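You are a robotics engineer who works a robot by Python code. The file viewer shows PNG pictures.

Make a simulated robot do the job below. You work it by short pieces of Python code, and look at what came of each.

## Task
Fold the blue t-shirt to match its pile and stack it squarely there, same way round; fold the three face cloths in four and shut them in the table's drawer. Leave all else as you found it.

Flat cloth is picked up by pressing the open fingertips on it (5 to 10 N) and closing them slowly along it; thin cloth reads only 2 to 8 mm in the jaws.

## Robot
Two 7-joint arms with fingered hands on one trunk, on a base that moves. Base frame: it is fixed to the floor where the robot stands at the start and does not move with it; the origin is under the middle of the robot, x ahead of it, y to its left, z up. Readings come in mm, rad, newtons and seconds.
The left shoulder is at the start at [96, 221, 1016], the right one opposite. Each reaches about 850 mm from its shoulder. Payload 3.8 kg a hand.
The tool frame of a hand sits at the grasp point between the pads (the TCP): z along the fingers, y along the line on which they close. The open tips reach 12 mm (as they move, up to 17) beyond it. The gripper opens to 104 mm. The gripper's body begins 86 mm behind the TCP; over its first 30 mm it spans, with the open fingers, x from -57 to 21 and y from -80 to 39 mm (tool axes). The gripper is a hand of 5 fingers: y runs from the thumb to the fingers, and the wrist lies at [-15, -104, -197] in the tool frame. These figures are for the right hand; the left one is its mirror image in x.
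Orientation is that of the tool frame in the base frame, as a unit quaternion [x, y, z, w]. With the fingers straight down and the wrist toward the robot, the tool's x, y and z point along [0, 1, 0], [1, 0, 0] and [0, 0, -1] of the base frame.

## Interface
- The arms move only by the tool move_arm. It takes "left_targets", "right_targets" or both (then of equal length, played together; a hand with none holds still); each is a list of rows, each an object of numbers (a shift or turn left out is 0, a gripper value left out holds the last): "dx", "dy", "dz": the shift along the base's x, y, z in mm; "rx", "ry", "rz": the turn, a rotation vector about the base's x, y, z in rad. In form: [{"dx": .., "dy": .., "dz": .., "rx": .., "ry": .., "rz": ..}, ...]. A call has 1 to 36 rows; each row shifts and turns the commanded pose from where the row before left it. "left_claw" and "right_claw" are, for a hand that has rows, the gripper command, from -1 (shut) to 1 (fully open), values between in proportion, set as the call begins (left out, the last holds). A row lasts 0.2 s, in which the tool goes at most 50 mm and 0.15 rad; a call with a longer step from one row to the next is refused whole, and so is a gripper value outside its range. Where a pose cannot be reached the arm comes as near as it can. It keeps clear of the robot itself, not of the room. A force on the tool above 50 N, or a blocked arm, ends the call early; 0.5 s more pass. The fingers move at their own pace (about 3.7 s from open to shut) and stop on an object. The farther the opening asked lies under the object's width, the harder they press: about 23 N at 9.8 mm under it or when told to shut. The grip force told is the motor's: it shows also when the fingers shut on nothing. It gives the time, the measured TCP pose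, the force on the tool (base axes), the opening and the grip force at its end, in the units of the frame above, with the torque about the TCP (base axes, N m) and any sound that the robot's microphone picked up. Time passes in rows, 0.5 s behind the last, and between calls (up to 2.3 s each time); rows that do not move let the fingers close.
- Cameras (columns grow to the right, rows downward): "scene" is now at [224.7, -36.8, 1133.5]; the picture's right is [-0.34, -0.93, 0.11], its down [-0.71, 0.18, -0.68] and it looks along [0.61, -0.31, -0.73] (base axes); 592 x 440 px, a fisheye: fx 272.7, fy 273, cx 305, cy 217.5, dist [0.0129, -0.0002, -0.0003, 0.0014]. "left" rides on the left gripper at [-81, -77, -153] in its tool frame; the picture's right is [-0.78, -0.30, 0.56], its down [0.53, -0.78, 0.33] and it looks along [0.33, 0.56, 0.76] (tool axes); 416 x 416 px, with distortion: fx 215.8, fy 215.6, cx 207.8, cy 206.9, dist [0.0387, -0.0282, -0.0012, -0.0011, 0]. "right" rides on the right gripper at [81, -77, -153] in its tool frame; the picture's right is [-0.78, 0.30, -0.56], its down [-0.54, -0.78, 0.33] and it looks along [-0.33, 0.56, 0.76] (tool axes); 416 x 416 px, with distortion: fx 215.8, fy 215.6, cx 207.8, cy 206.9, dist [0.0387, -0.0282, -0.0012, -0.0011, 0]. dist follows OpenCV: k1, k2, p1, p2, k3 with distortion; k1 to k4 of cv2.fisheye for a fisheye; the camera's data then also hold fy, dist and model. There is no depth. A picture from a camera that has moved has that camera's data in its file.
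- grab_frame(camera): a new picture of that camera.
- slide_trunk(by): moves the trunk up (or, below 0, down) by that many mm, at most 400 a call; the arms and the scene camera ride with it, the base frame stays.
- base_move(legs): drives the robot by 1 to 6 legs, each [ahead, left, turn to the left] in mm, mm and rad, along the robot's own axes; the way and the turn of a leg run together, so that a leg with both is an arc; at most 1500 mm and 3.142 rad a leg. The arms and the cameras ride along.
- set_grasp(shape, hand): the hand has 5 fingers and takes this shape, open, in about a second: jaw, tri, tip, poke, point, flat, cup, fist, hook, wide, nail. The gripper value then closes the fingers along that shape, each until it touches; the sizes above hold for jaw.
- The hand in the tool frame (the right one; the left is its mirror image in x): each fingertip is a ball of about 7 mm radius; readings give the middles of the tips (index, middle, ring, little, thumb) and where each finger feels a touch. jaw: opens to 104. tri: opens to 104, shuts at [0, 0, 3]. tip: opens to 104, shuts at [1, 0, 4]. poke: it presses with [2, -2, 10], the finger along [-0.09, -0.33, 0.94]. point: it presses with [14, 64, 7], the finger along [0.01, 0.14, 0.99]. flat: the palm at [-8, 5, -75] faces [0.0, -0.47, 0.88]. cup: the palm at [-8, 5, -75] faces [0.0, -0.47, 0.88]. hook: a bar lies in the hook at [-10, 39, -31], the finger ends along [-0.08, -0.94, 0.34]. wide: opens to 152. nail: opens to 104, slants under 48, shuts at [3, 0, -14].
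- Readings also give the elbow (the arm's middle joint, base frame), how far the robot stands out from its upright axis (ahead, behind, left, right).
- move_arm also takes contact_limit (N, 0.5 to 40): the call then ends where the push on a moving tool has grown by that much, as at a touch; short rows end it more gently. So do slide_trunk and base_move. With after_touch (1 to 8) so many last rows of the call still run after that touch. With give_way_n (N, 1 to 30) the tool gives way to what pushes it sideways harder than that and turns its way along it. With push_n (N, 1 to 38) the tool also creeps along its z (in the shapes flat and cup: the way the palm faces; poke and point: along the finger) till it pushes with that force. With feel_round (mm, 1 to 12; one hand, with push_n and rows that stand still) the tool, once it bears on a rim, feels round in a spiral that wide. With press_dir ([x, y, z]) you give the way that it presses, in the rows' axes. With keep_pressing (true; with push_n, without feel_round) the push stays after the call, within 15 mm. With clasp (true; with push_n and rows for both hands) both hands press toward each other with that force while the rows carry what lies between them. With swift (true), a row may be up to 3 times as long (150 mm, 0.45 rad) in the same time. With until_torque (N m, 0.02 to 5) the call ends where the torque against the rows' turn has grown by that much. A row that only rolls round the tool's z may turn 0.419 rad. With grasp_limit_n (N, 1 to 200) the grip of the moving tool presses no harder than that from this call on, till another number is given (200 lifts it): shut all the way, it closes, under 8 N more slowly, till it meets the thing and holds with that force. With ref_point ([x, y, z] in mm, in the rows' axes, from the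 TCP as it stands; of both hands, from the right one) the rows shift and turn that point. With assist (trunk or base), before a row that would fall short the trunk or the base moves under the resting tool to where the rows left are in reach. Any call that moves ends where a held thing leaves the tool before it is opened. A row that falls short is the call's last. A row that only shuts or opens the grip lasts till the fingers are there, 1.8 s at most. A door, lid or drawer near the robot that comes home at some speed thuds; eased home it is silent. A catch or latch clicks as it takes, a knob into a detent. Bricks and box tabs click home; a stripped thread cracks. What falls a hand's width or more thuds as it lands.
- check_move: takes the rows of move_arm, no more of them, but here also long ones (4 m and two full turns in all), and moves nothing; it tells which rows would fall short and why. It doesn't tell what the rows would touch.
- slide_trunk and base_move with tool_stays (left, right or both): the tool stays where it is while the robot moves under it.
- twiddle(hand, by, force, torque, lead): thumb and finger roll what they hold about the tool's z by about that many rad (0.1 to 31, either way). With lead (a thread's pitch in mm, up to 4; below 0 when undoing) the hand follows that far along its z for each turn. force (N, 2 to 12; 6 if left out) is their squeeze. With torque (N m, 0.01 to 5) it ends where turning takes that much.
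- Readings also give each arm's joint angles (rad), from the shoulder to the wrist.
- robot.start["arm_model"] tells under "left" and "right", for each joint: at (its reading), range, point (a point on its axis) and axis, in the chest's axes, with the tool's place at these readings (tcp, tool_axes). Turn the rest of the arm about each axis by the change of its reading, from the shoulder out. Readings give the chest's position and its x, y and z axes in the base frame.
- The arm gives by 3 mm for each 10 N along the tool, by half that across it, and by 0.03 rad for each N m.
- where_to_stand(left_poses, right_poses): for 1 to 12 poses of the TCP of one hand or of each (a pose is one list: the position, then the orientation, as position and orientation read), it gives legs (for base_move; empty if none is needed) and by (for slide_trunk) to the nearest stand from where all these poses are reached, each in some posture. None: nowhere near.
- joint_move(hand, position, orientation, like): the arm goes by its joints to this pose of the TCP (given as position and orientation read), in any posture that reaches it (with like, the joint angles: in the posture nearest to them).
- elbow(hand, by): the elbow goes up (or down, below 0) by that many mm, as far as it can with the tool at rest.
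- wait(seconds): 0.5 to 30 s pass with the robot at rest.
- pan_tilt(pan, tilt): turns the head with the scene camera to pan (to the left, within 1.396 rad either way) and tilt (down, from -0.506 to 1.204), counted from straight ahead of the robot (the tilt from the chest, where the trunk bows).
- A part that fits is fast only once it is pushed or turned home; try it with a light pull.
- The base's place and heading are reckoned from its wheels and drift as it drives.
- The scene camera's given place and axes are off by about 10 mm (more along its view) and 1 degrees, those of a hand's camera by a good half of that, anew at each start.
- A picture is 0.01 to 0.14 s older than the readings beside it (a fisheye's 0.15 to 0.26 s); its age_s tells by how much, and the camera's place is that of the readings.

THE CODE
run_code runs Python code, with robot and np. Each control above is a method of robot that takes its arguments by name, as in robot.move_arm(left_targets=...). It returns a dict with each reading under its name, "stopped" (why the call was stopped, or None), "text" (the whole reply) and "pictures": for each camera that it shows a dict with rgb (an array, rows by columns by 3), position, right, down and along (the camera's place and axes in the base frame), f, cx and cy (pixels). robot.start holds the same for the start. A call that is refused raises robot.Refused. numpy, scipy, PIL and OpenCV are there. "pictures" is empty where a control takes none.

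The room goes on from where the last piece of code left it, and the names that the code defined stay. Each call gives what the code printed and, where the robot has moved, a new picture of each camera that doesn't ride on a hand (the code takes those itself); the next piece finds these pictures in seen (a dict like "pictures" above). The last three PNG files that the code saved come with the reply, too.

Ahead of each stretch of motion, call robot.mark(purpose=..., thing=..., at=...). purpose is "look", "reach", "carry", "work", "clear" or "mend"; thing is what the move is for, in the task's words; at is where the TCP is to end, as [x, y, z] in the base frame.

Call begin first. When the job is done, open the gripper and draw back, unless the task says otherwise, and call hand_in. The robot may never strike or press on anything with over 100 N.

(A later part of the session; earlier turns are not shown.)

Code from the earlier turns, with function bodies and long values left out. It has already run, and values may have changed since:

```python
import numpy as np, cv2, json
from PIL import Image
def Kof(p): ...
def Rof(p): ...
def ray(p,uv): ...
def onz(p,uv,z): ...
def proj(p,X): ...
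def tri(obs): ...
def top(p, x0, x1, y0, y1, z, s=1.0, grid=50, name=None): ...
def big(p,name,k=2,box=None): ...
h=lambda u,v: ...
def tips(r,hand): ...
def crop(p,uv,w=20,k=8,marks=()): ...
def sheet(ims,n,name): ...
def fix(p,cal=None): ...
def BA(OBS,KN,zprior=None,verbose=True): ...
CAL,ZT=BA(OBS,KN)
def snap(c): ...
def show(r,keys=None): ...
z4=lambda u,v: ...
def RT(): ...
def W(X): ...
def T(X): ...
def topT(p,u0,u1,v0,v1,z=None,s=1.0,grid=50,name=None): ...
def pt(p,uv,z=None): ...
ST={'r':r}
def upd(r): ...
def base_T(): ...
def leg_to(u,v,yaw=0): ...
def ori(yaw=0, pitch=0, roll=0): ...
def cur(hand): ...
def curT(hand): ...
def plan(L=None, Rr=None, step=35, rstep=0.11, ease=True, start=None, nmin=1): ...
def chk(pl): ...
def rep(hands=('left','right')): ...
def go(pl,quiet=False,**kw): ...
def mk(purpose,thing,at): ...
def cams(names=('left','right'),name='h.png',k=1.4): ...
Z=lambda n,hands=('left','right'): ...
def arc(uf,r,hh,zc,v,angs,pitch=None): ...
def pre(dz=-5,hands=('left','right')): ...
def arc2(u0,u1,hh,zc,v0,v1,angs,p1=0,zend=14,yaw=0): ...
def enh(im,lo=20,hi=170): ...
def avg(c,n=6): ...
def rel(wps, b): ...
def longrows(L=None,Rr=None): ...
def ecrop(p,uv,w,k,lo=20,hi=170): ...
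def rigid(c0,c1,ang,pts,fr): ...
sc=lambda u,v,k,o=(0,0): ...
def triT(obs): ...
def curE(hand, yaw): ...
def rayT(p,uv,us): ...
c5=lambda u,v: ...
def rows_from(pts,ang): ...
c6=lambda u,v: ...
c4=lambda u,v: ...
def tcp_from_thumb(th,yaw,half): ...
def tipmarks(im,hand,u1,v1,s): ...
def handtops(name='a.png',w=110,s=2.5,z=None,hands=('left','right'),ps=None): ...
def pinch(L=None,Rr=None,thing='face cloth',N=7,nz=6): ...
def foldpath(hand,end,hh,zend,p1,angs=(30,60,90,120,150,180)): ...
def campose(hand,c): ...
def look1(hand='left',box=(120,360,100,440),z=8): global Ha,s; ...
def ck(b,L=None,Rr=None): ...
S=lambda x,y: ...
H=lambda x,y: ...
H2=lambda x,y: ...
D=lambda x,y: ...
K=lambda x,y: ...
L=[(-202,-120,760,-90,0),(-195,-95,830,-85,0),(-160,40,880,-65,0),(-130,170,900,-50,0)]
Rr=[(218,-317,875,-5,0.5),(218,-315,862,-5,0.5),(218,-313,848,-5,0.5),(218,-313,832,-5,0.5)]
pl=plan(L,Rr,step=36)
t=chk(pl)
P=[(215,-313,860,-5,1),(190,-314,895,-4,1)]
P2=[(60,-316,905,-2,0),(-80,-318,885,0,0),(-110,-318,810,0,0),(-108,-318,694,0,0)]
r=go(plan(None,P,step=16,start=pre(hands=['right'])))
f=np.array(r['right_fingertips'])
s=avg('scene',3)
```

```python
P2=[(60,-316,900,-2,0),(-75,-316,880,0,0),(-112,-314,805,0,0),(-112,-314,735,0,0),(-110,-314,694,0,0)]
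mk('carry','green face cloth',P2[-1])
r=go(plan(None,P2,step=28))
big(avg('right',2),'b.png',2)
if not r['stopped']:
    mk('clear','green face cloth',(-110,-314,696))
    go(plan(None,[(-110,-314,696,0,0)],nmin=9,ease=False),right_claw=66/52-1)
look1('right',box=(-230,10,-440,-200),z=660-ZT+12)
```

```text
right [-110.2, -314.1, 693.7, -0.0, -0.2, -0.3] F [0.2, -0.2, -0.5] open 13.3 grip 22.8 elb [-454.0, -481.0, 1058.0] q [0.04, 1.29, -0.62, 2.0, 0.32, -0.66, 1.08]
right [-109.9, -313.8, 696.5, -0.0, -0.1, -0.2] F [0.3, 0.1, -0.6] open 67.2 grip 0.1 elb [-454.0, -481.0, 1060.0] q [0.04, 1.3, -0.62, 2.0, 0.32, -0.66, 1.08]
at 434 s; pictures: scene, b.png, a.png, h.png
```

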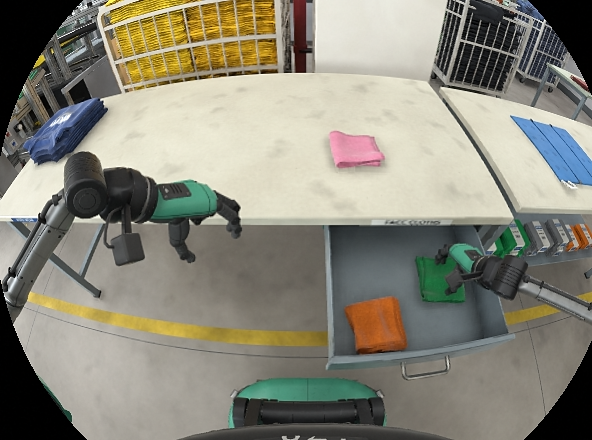

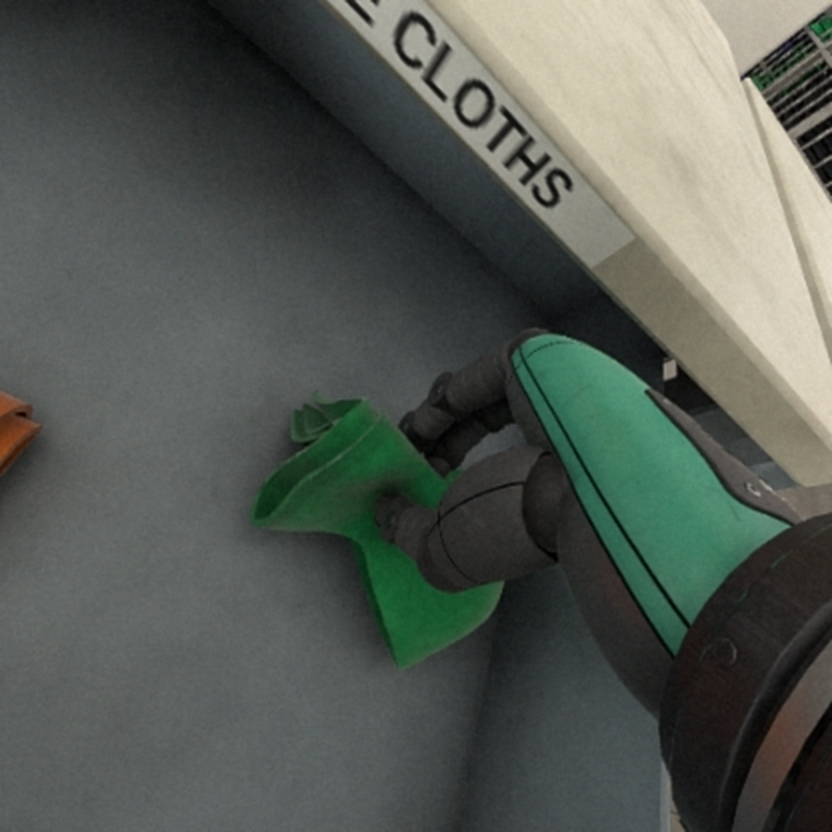

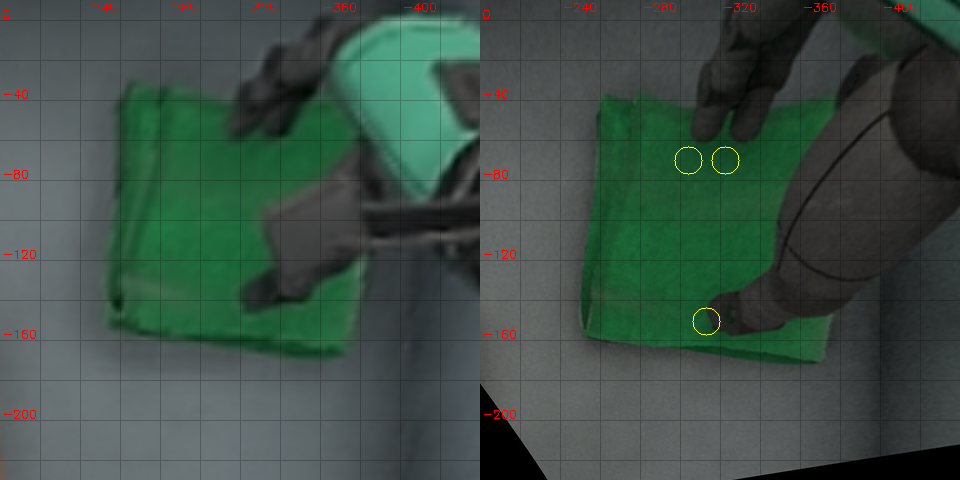

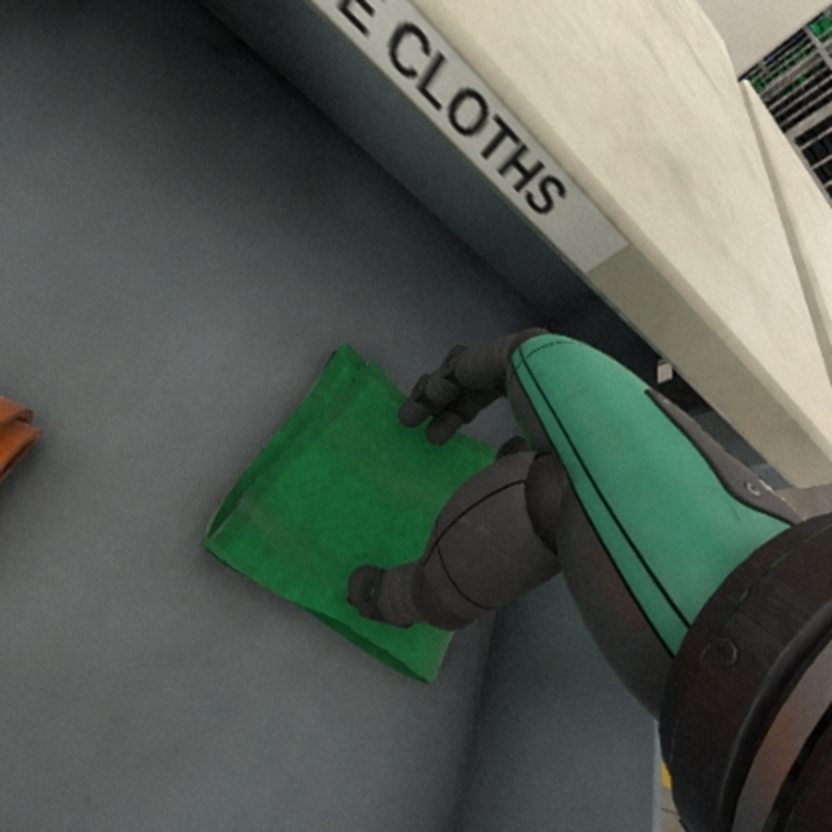

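```python
P=[(-112,-313,760,0,0),(-102,-300,850,0,0),(-20,-250,895,1,0),(130,-160,900,3,0),(213,-113,880,4,0.5)]
pl=plan(None,P,step=38); t=chk(pl)
print(ck((-515.6,15.9,0),Rr=P+[(213,-113,812,4,0.5)]))
if 'every row' in t:
    mk('reach','pink face cloth',P[-1])
    go(pl,right_claw=64/52-1)
    look1('right',box=(100,340,-240,0),z=14); big(s,'s.png',4,(300,210,540,400))
```

```text
every row is in reach
every row is in reach
right [212.2, -113.0, 880.4, 4.0, 0.7, 0.1] F [0.2, -0.1, -0.7] open 64.7 grip 0.0 elb [-199.0, -253.0, 1045.0] q [1.24, 0.23, -0.82, 0.91, 0.58, -1.12, 0.4]
at 438 s; pictures: scene, a.png, h.png, s.png
```

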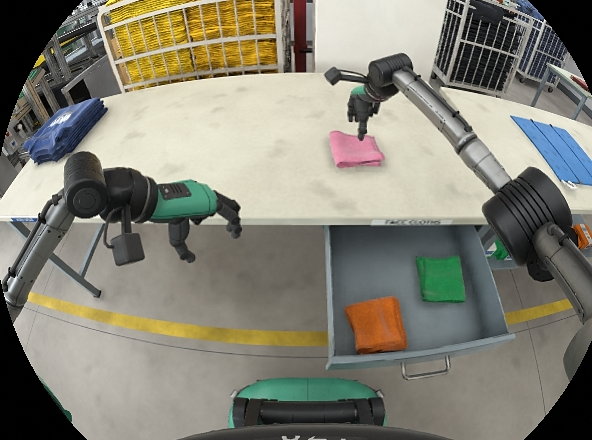

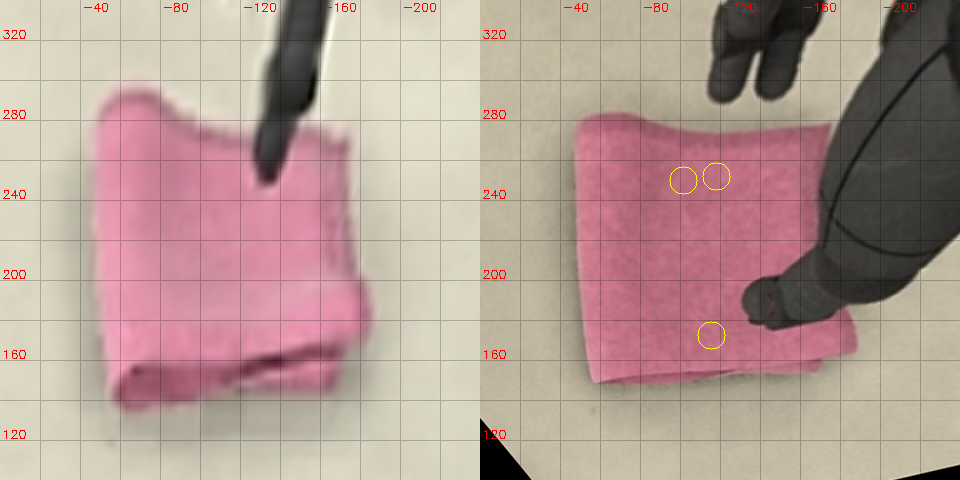

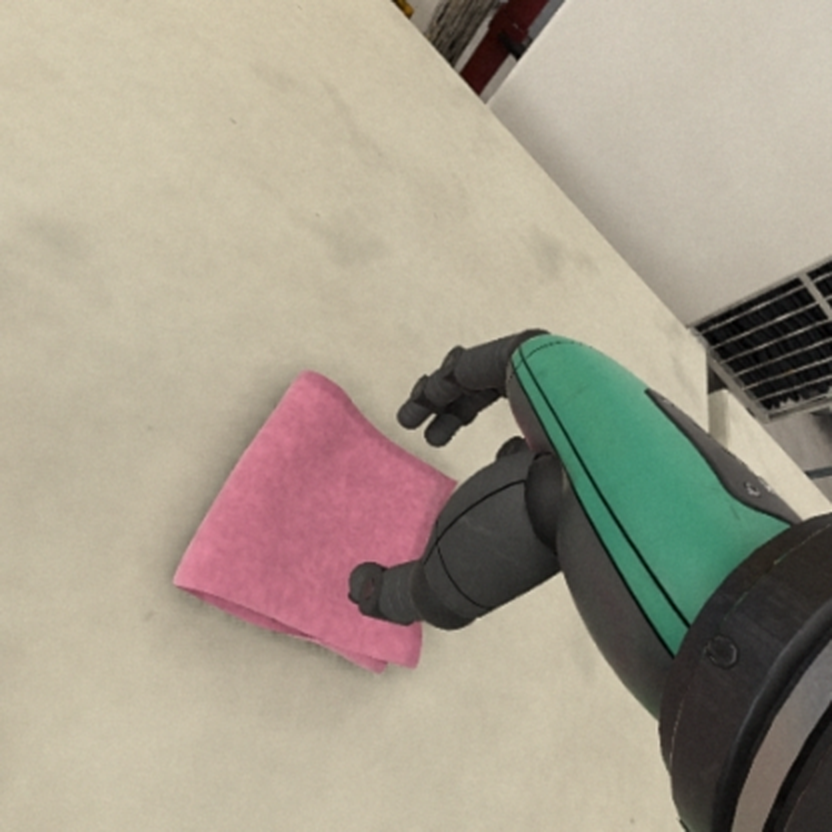

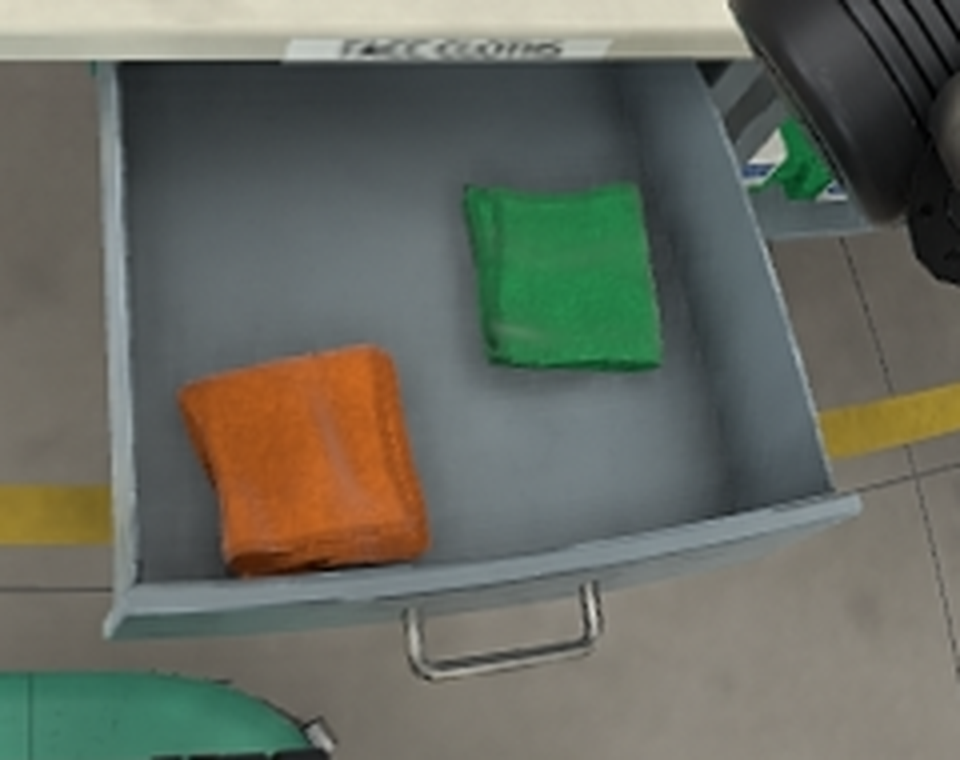

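```python
pinch(Rr=[(214,-114,855,3,0.5),(214,-115,832,3,0.5)],thing='pink face cloth',N=8,nz=6)
f=np.array(ST['r']['right_fingertips']); g=(f[:2,1]-f[4,1]); big(avg('right',2),'b.png',2)
P=[(210,-115,860,3,1),(185,-116,895,3,1)]
P2=[(70,-120,900,2,2),(-60,-124,880,0,4),(-92,-126,810,0,6),(-82,-126,745,0,7),(-70,-126,694,0,6)]
print(ck((-515.6,15.9,0),Rr=P+P2))
if g.min()>18.5:
    mk('carry','pink face cloth',P2[-1])
    r=go(plan(None,P,step=16,start=pre(hands=['right'])))
    f=np.array(r['right_fingertips']); print('gap',(f[:2,1]-f[4,1]).round(1))
s=avg('scene',3); big(s,'s.png',6,(300,70,420,200)); big(avg('right',3),'h.png',2)
```

```text
right [214.9, -115.0, 816.8, 3.0, 1.0, 0.1] F [-0.7, -1.0, 7.2] open 64.5 grip 0.0 elb [-204.0, -237.0, 1029.0] q [1.18, 0.18, -0.82, 0.77, 0.53, -0.96, 0.4]
right [215.4, -114.3, 817.6, 3.0, 1.1, 0.2] F [0.2, -0.5, 8.2] open 0.7 grip 22.4 elb [-204.0, -236.0, 1030.0] q [1.18, 0.18, -0.82, 0.76, 0.53, -0.96, 0.4]
right gap [23.1 22.8] x [ 8.6 -9.3 -1.7]
every row is in reach
right [184.8, -116.4, 893.0, 2.8, 0.4, -0.4] F [0.2, -0.1, -0.6] open 0.0 grip 22.6 elb [-213.0, -275.0, 1028.0] q [1.16, 0.31, -0.78, 1.14, 0.53, -1.24, 0.48]
gap [22.  22.1]
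at 448 s; pictures: scene, b.png, s.png, h.png
```

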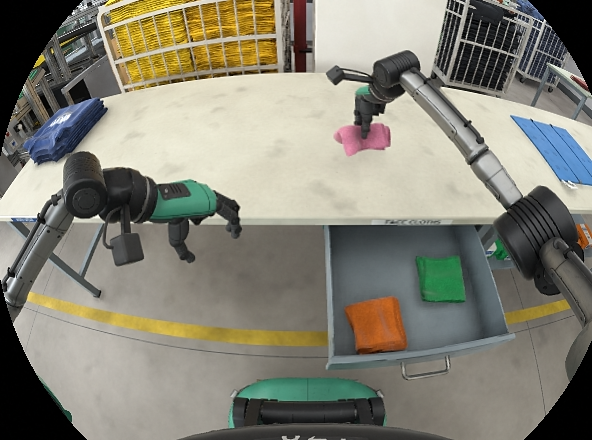

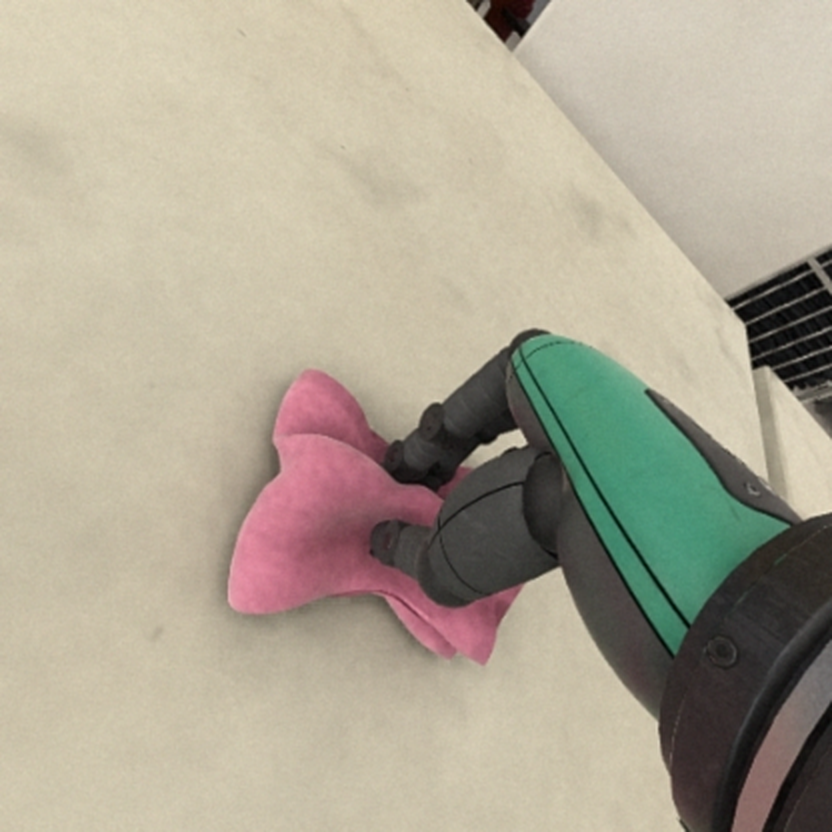

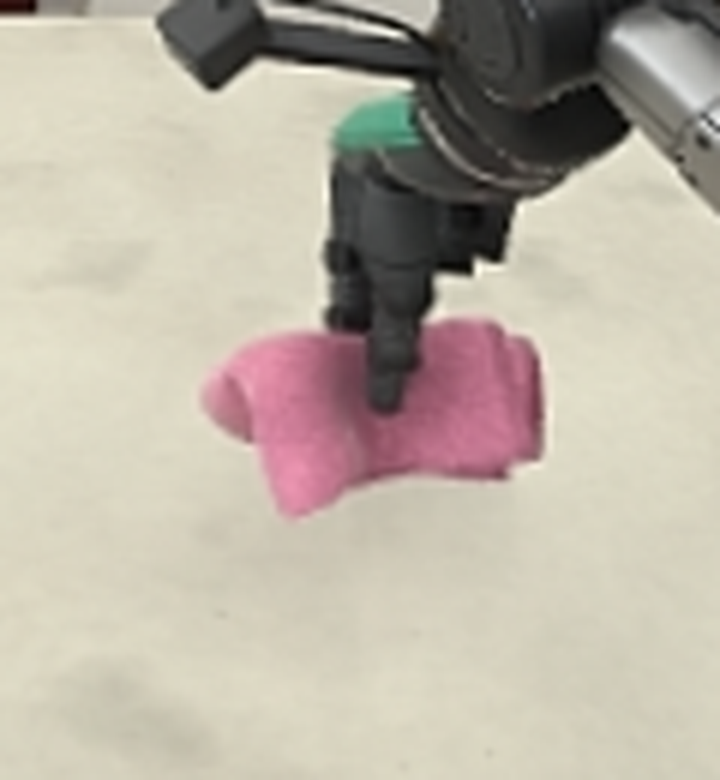

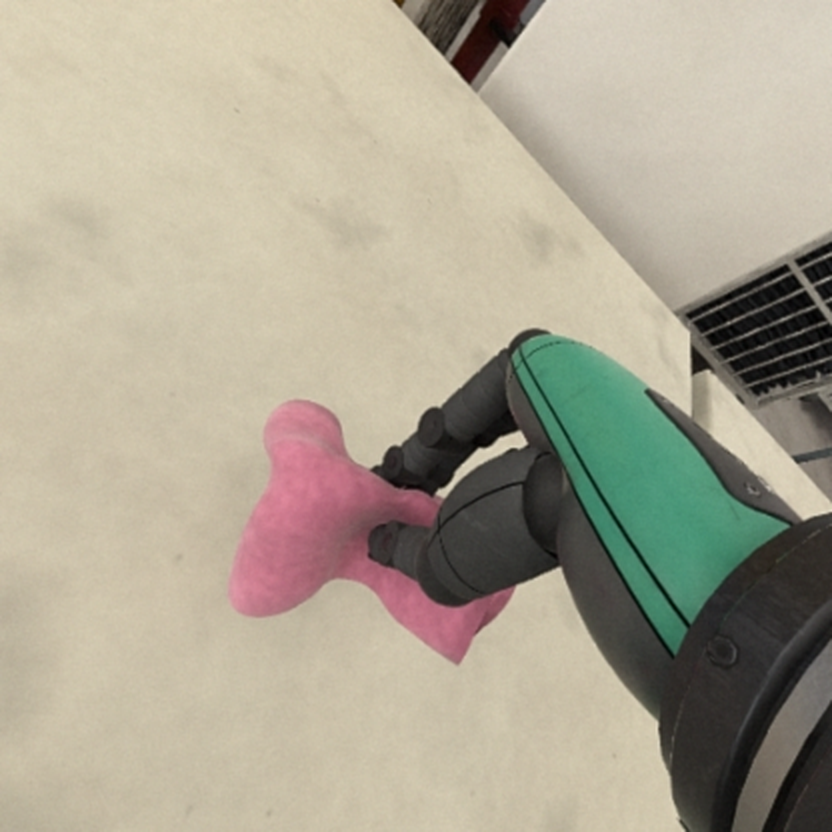

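```python
P2=[(70,-120,900,2,2),(-58,-126,880,0,5),(-92,-130,810,0,8),(-80,-130,745,0,9),(-64,-130,697,0,8)]
mk('carry','pink face cloth',P2[-1])
r=go(plan(None,P2,step=26))
big(avg('right',2),'b.png',2)
if not r['stopped'] and np.linalg.norm(r['right_force'])<4:
    mk('clear','pink face cloth',(-63,-130,699))
    go(plan(None,[(-63,-130,699,0,8)],nmin=9,ease=False),right_claw=62/52-1)
look1('right',box=(-190,50,-250,-10),z=660-ZT+12)
```

```text
right [-63.9, -129.9, 697.5, -0.1, 8.0, 0.4] F [-0.4, 0.1, -0.4] open 0.0 grip 23.3 elb [-404.0, -393.0, 941.0] q [0.34, 0.78, -0.92, 1.97, -0.09, -1.04, 1.17]
right [-62.7, -130.0, 699.1, 0.0, 8.0, -0.1] F [-0.4, 0.2, -0.3] open 61.0 grip 0.0 elb [-403.0, -392.0, 940.0] q [0.35, 0.77, -0.92, 1.97, -0.09, -1.05, 1.16]
at 455 s; pictures: scene, b.png, a.png, h.png
```

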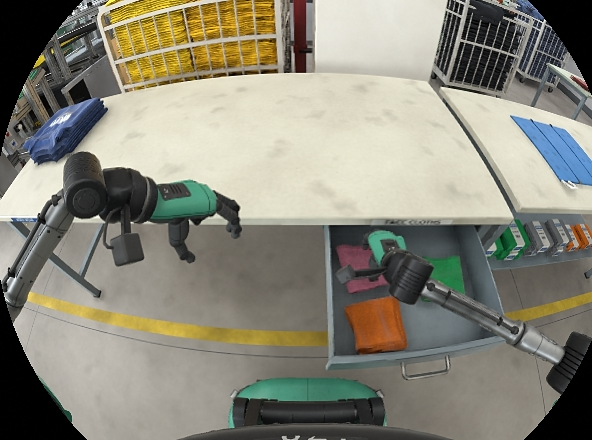

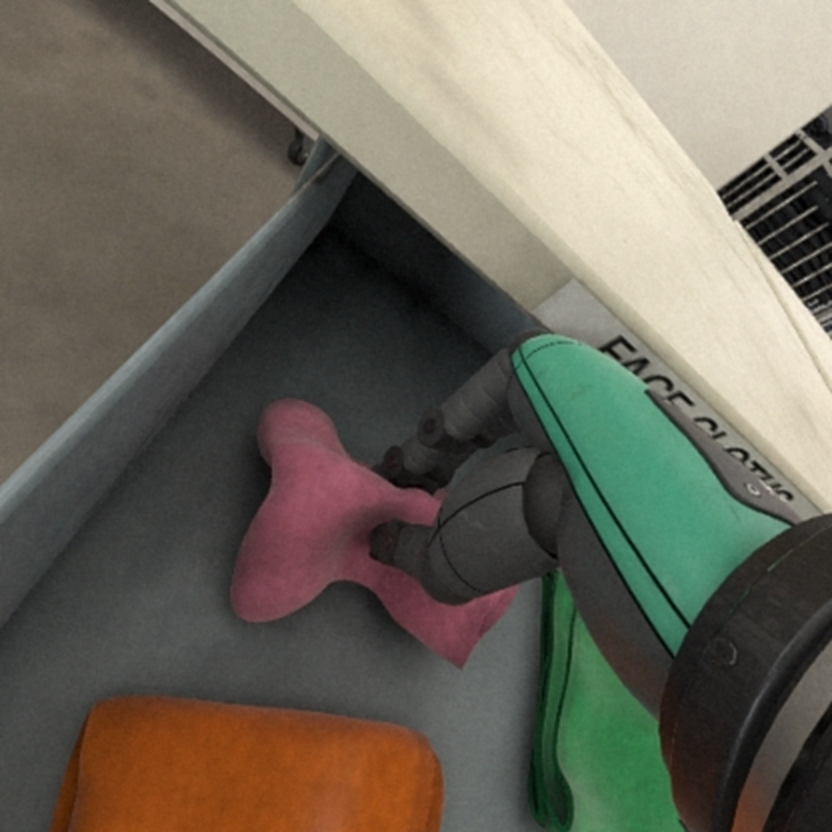

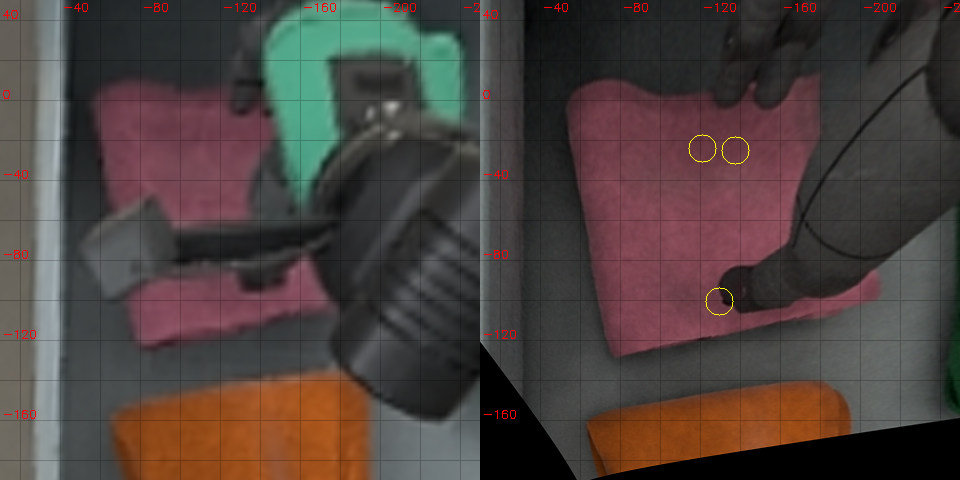

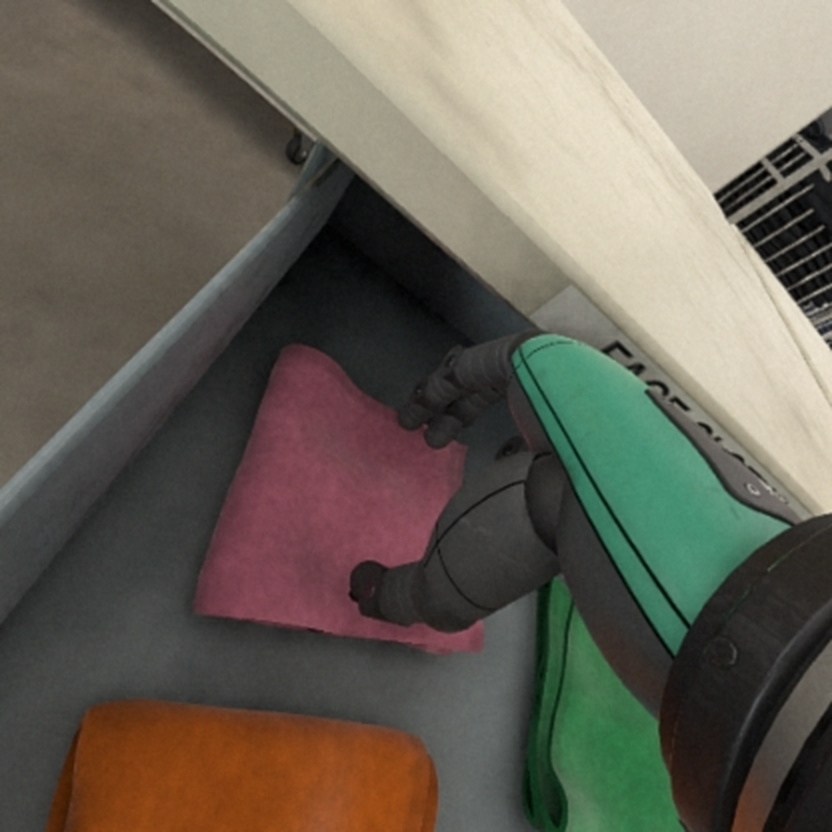

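```python
P=[(-78,-133,745,0,9),(-105,-165,815,0,15),(-160,-275,830,0,35),(-275,-315,820,0,52)]
P2=[(-338,-315,783,0,62),(-338,-312,712,0,68),(-300,-312,705,0,68),(-150,-312,705,0,68),(10,-312,705,0,68)]
print(ck((-515.6,15.9,0),Rr=P+P2))
pl=plan(None,P,step=34,rstep=0.11); t=chk(pl)
if 'every row' in t:
    mk('clear','pink face cloth',P[-1])
    go(pl)
    s=avg('scene',6); big(s,'s.png',5,(315,215,525,390))
    a=topT(s,-300,60,-440,-10,z=675,s=2.5,grid=50); Image.fromarray(np.clip(np.array(a)*1.35,0,255).astype(np.uint8)).save('a.png')
    big(avg('right',3),'h.png',2)
```

```text
every row is in reach
every row is in reach
right [-274.8, -315.6, 819.4, 0.3, 51.9, -0.2] F [-3.6, 0.4, 0.7] open 61.0 grip 0.2 elb [-464.0, -498.0, 1141.0] q [-0.38, 1.63, -1.16, 2.24, -1.61, -1.64, 2.52]
at 459 s; pictures: scene, s.png, a.png, h.png
```

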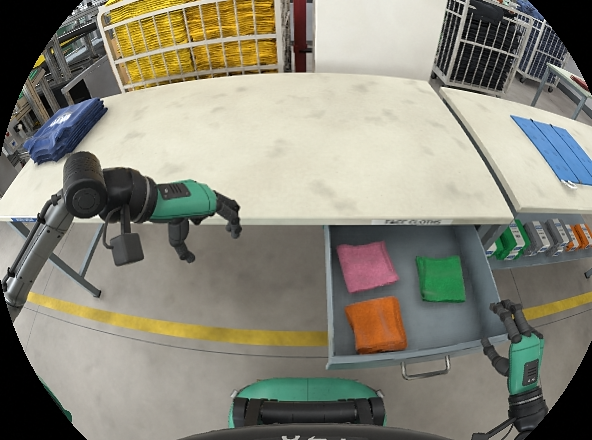

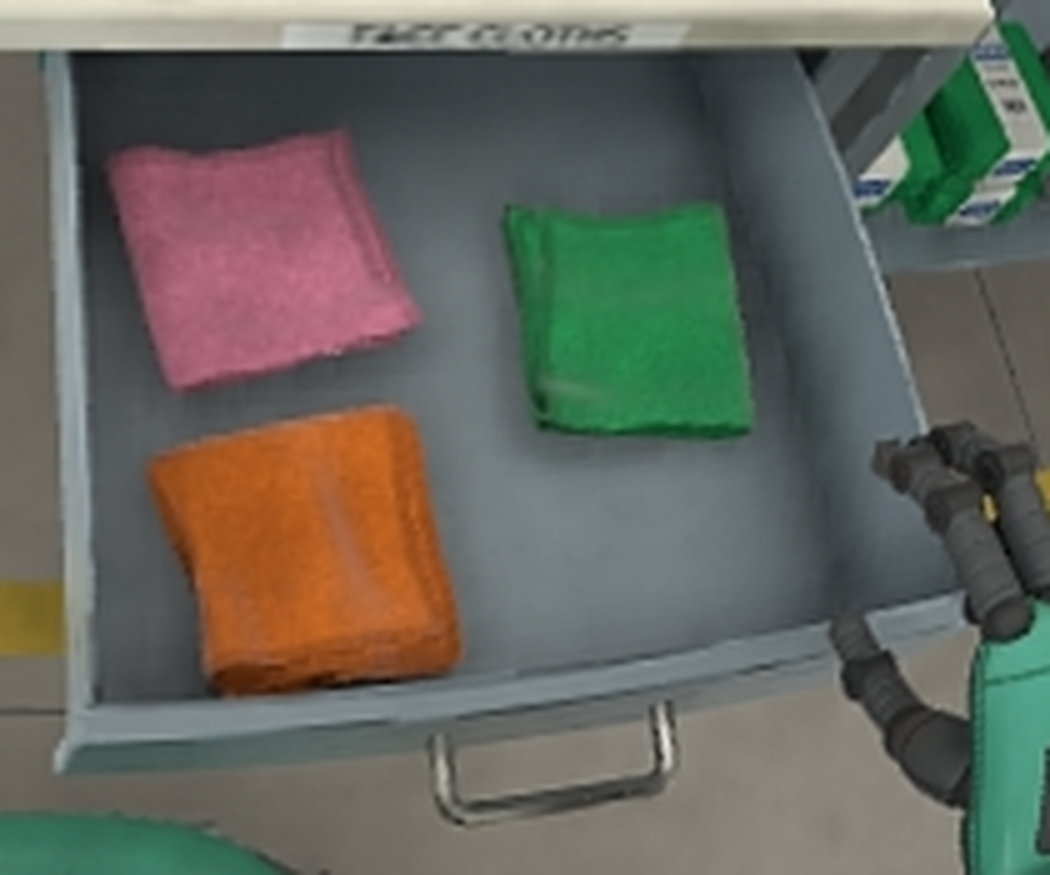

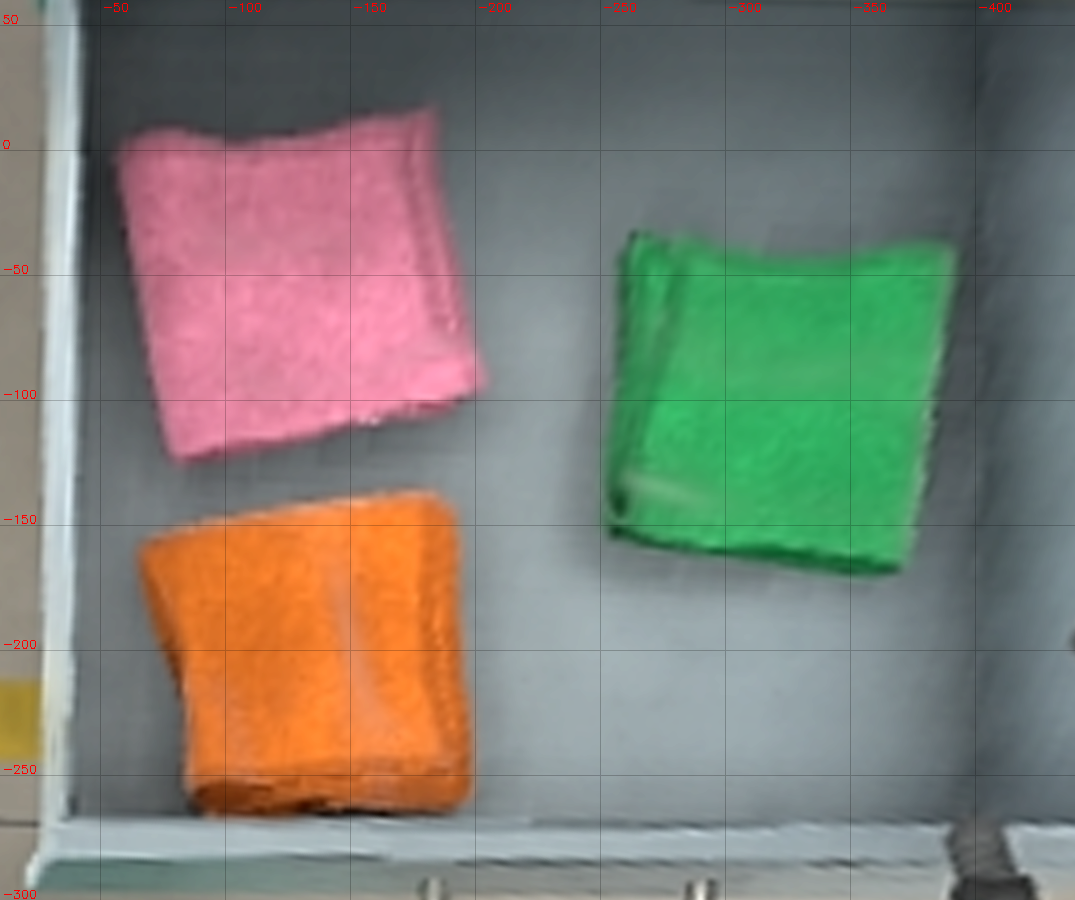

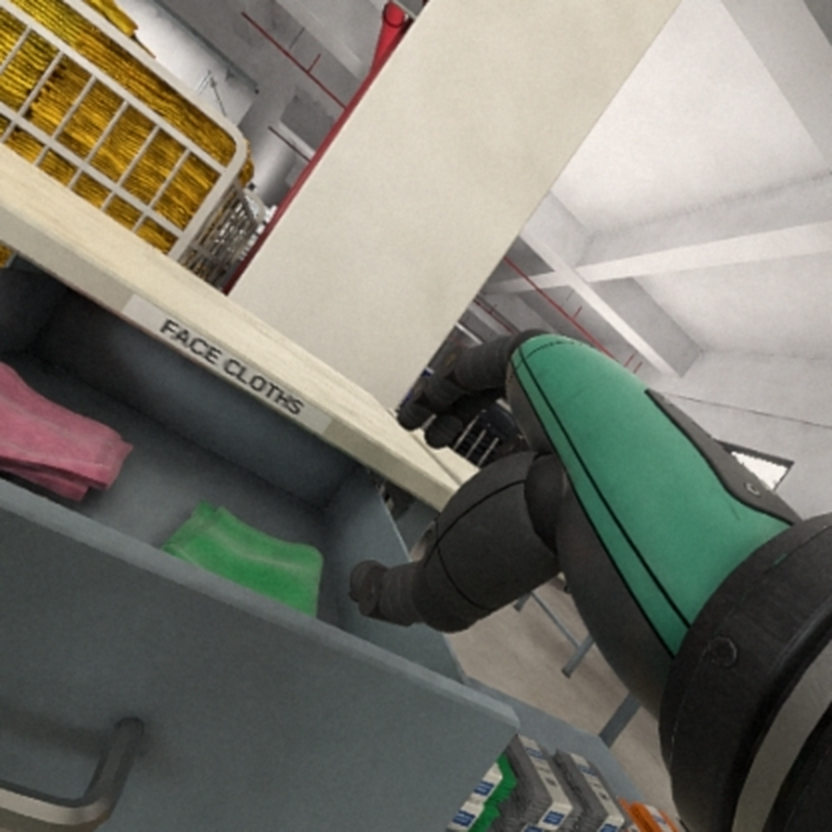

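```python
La=avg('left',6); big(La,'h.png',2); print(T(fix(La)['position']).round(0))
def uvof(p,X): 
    return proj(fix(p),W(X)) if 'proj' in globals() else None
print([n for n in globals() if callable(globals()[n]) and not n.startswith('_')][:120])
im=s['rgb'][288:362,338:416].astype(float); im=cv2.resize(im,None,fx=12,fy=12,interpolation=cv2.INTER_CUBIC)
Image.fromarray(np.clip((im-20)*1.6,0,255).astype(np.uint8)).save('s.png')
```

```text
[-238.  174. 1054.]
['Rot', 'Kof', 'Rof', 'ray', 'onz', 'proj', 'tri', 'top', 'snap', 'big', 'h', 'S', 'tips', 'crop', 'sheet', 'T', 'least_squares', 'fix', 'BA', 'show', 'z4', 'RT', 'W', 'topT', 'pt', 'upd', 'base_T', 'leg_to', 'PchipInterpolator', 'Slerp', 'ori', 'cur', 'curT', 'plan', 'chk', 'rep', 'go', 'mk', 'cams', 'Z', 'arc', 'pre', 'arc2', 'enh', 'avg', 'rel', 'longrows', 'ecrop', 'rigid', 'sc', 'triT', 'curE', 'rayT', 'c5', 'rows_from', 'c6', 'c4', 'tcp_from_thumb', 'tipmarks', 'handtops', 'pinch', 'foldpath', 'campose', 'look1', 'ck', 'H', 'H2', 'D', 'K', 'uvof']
at 459 s; pictures: h.png, s.png
```

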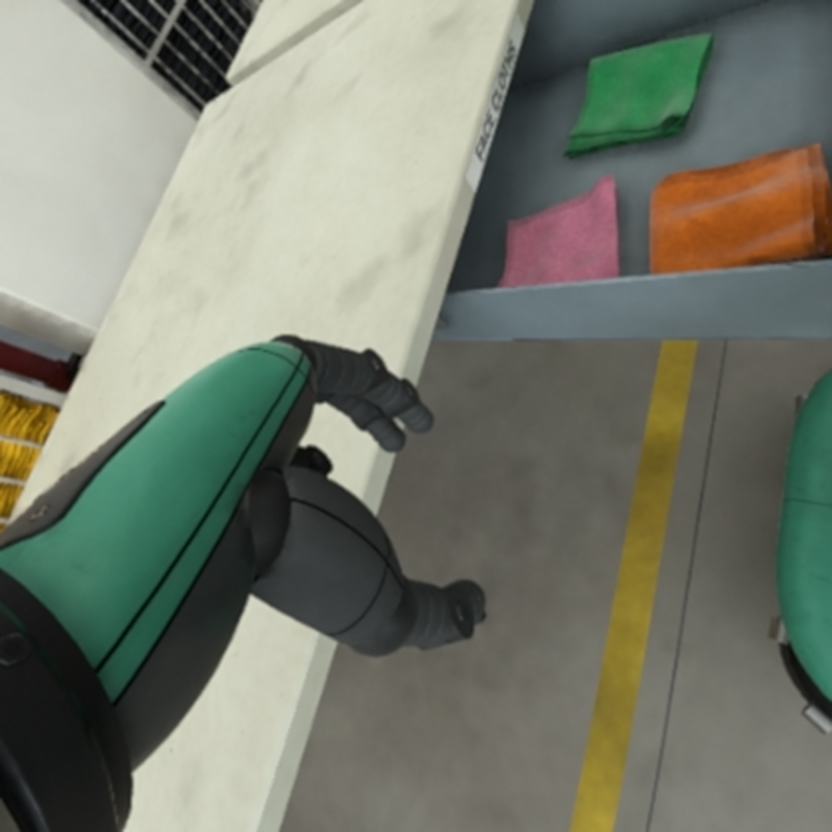

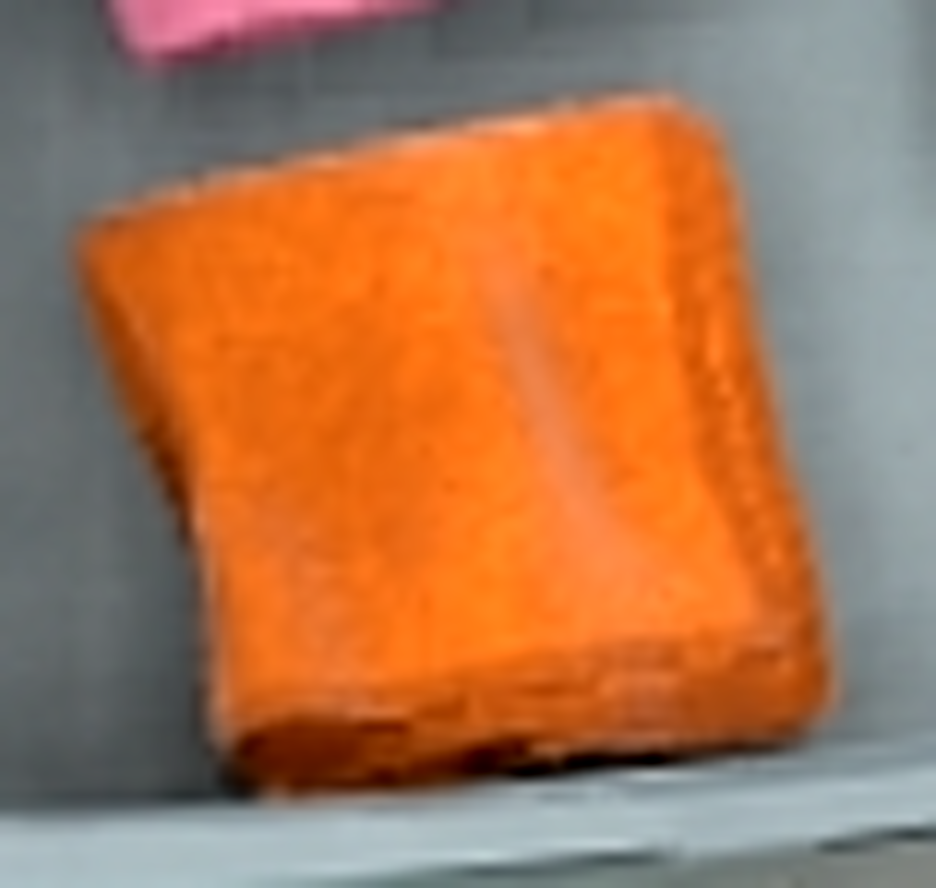

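```python
print('corner',triT([(fix(La),(819/2-.5,146/2-.5)),(fix(s),(338+832/12-.5,288+705/12-.5))]))
print('green corner',triT([(fix(La),(566/2-.5,154/2-.5)),(fix(s),(315+507/5-.5,215+207/5-.5))]))
P=[(-220,-295,815,42,43),(-170,-258,752,88,35)]
pl=plan(None,P,step=35,rstep=0.13); t=chk(pl); print(len(pl['right_targets']))
print(ck((-515.6,15.9,0),Rr=P+[(-200,-135,760,90,0),(-200,-135,670,90,0)]))
```

```text
corner (array([-258., -200.,  670.]), array([0.1, 0.1]))
green corner (array([ -32., -265.,  671.]), array([1.2, 1.2]))
right hand would fall short: row 10, 11, 12, 13, 14 (row 10: joint 1, 2, 7 at its end (1 is at the shoulder); short by 6.0 mm and 0.052 rad; another posture of the arm reaches the last pose; with assist the robot looks for a place from which the rows are in reach)
15
right: row 2, 3, 4 (row 2: joint 1, 7 at its end ; short by 56.0 mm and 0.506 rad; another posture of the arm reaches the last pose
at 459 s; pictures: scene
```

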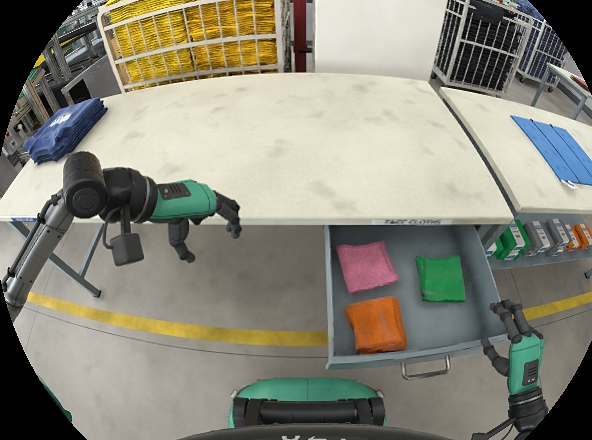

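```python
def camT(w,hand='right'):
    R_=RT().inv()*ori(*w[3:]); sx=1 if hand=='right' else -1
    pos=np.array(w[:3])+R_.apply([81*sx,-77,-153])
    if hand=='right': ax=[[-.78,.30,-.56],[-.54,-.78,.33],[-.33,.56,.76]]
    else: ax=[[-.78,-.30,.56],[.53,-.78,.33],[.33,.56,.76]]
    return pos,R_.apply(ax)
def px(w,X,hand='right'):
    p,A=camT(w,hand); d=A@(np.array(X)-p); return (208+216*d[:2]/d[2]).round(0).tolist()
for path in([(-190,-300,825,5,25),(-170,-285,790,40,15),(-170,-265,750,75,20)],
            [(-170,-300,825,0,20),(-160,-285,790,40,12),(-165,-260,745,80,30)],
            [(-150,-300,820,0,12),(-160,-285,780,45,10),(-165,-260,745,85,30)],
            [(-190,-300,815,20,30),(-150,-275,750,55,20)],
            [(-190,-300,815,15,25),(-165,-275,735,55,8)]):
    w=path[-1]; pl=plan(None,path,step=35,rstep=0.13)
    t=robot.check_move(**pl)['text'].split('\n')[0][:150]
    print(w,len(pl['right_targets']),camT(w)[0].round(0),px(w,(-258,-199,665)),px(w,(-140,-192,665)),t)
```

```text
(-170, -265, 750, 75, 20) 16 [-281. -364.  867.] [87.0, 211.0] [180.0, 237.0] every row is in reach
(-165, -260, 745, 80, 30) 18 [-270. -387.  839.] [80.0, 218.0] [176.0, 253.0] every row is in reach
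(-165, -260, 745, 85, 30) 20 [-258. -396.  839.] [88.0, 216.0] [180.0, 256.0] every row is in reach
(-150, -275, 750, 55, 20) 11 [-288. -331.  867.] [28.0, 221.0] [148.0, 221.0] right hand would fall short: row 8, 9, 10, 11 (row 8: joint 7 at its end (1 is at the shoulder); short by 3.0 mm and 0.017 rad; another posture of the
(-165, -275, 735, 55, 8) 13 [-287. -308.  876.] [65.0, 201.0] [174.0, 200.0] every row is in reach
at 459 s; pictures: scene
```

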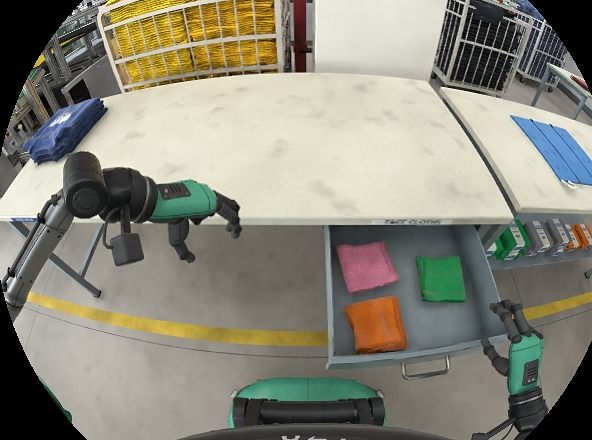

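```python
P=[(-170,-300,825,0,20),(-160,-285,790,40,12),(-165,-258,738,80,29)]
pl=plan(None,P,step=35,rstep=0.13); t=chk(pl)
if 'every row' in t:
    mk('look','orange face cloth',P[-1])
    go(pl)
    Rb=avg('right',8); big(Rb,'h.png',2)
    im=Rb['rgb'][120:290,40:210].astype(float); im=cv2.resize(im,None,fx=6,fy=6,interpolation=cv2.INTER_CUBIC)
    Image.fromarray(np.clip((im-10)*1.7,0,255).astype(np.uint8)).save('b.png')
```

```text
every row is in reach
right [-165.1, -256.9, 738.2, 79.6, 29.1, -0.1] F [-0.3, -0.5, -1.6] open 61.0 grip 0.0 elb [-411.0, -487.0, 1095.0] q [0.88, 1.38, -1.56, 1.6, -0.21, 0.94, 0.89]
at 464 s; pictures: scene, h.png, b.png
```

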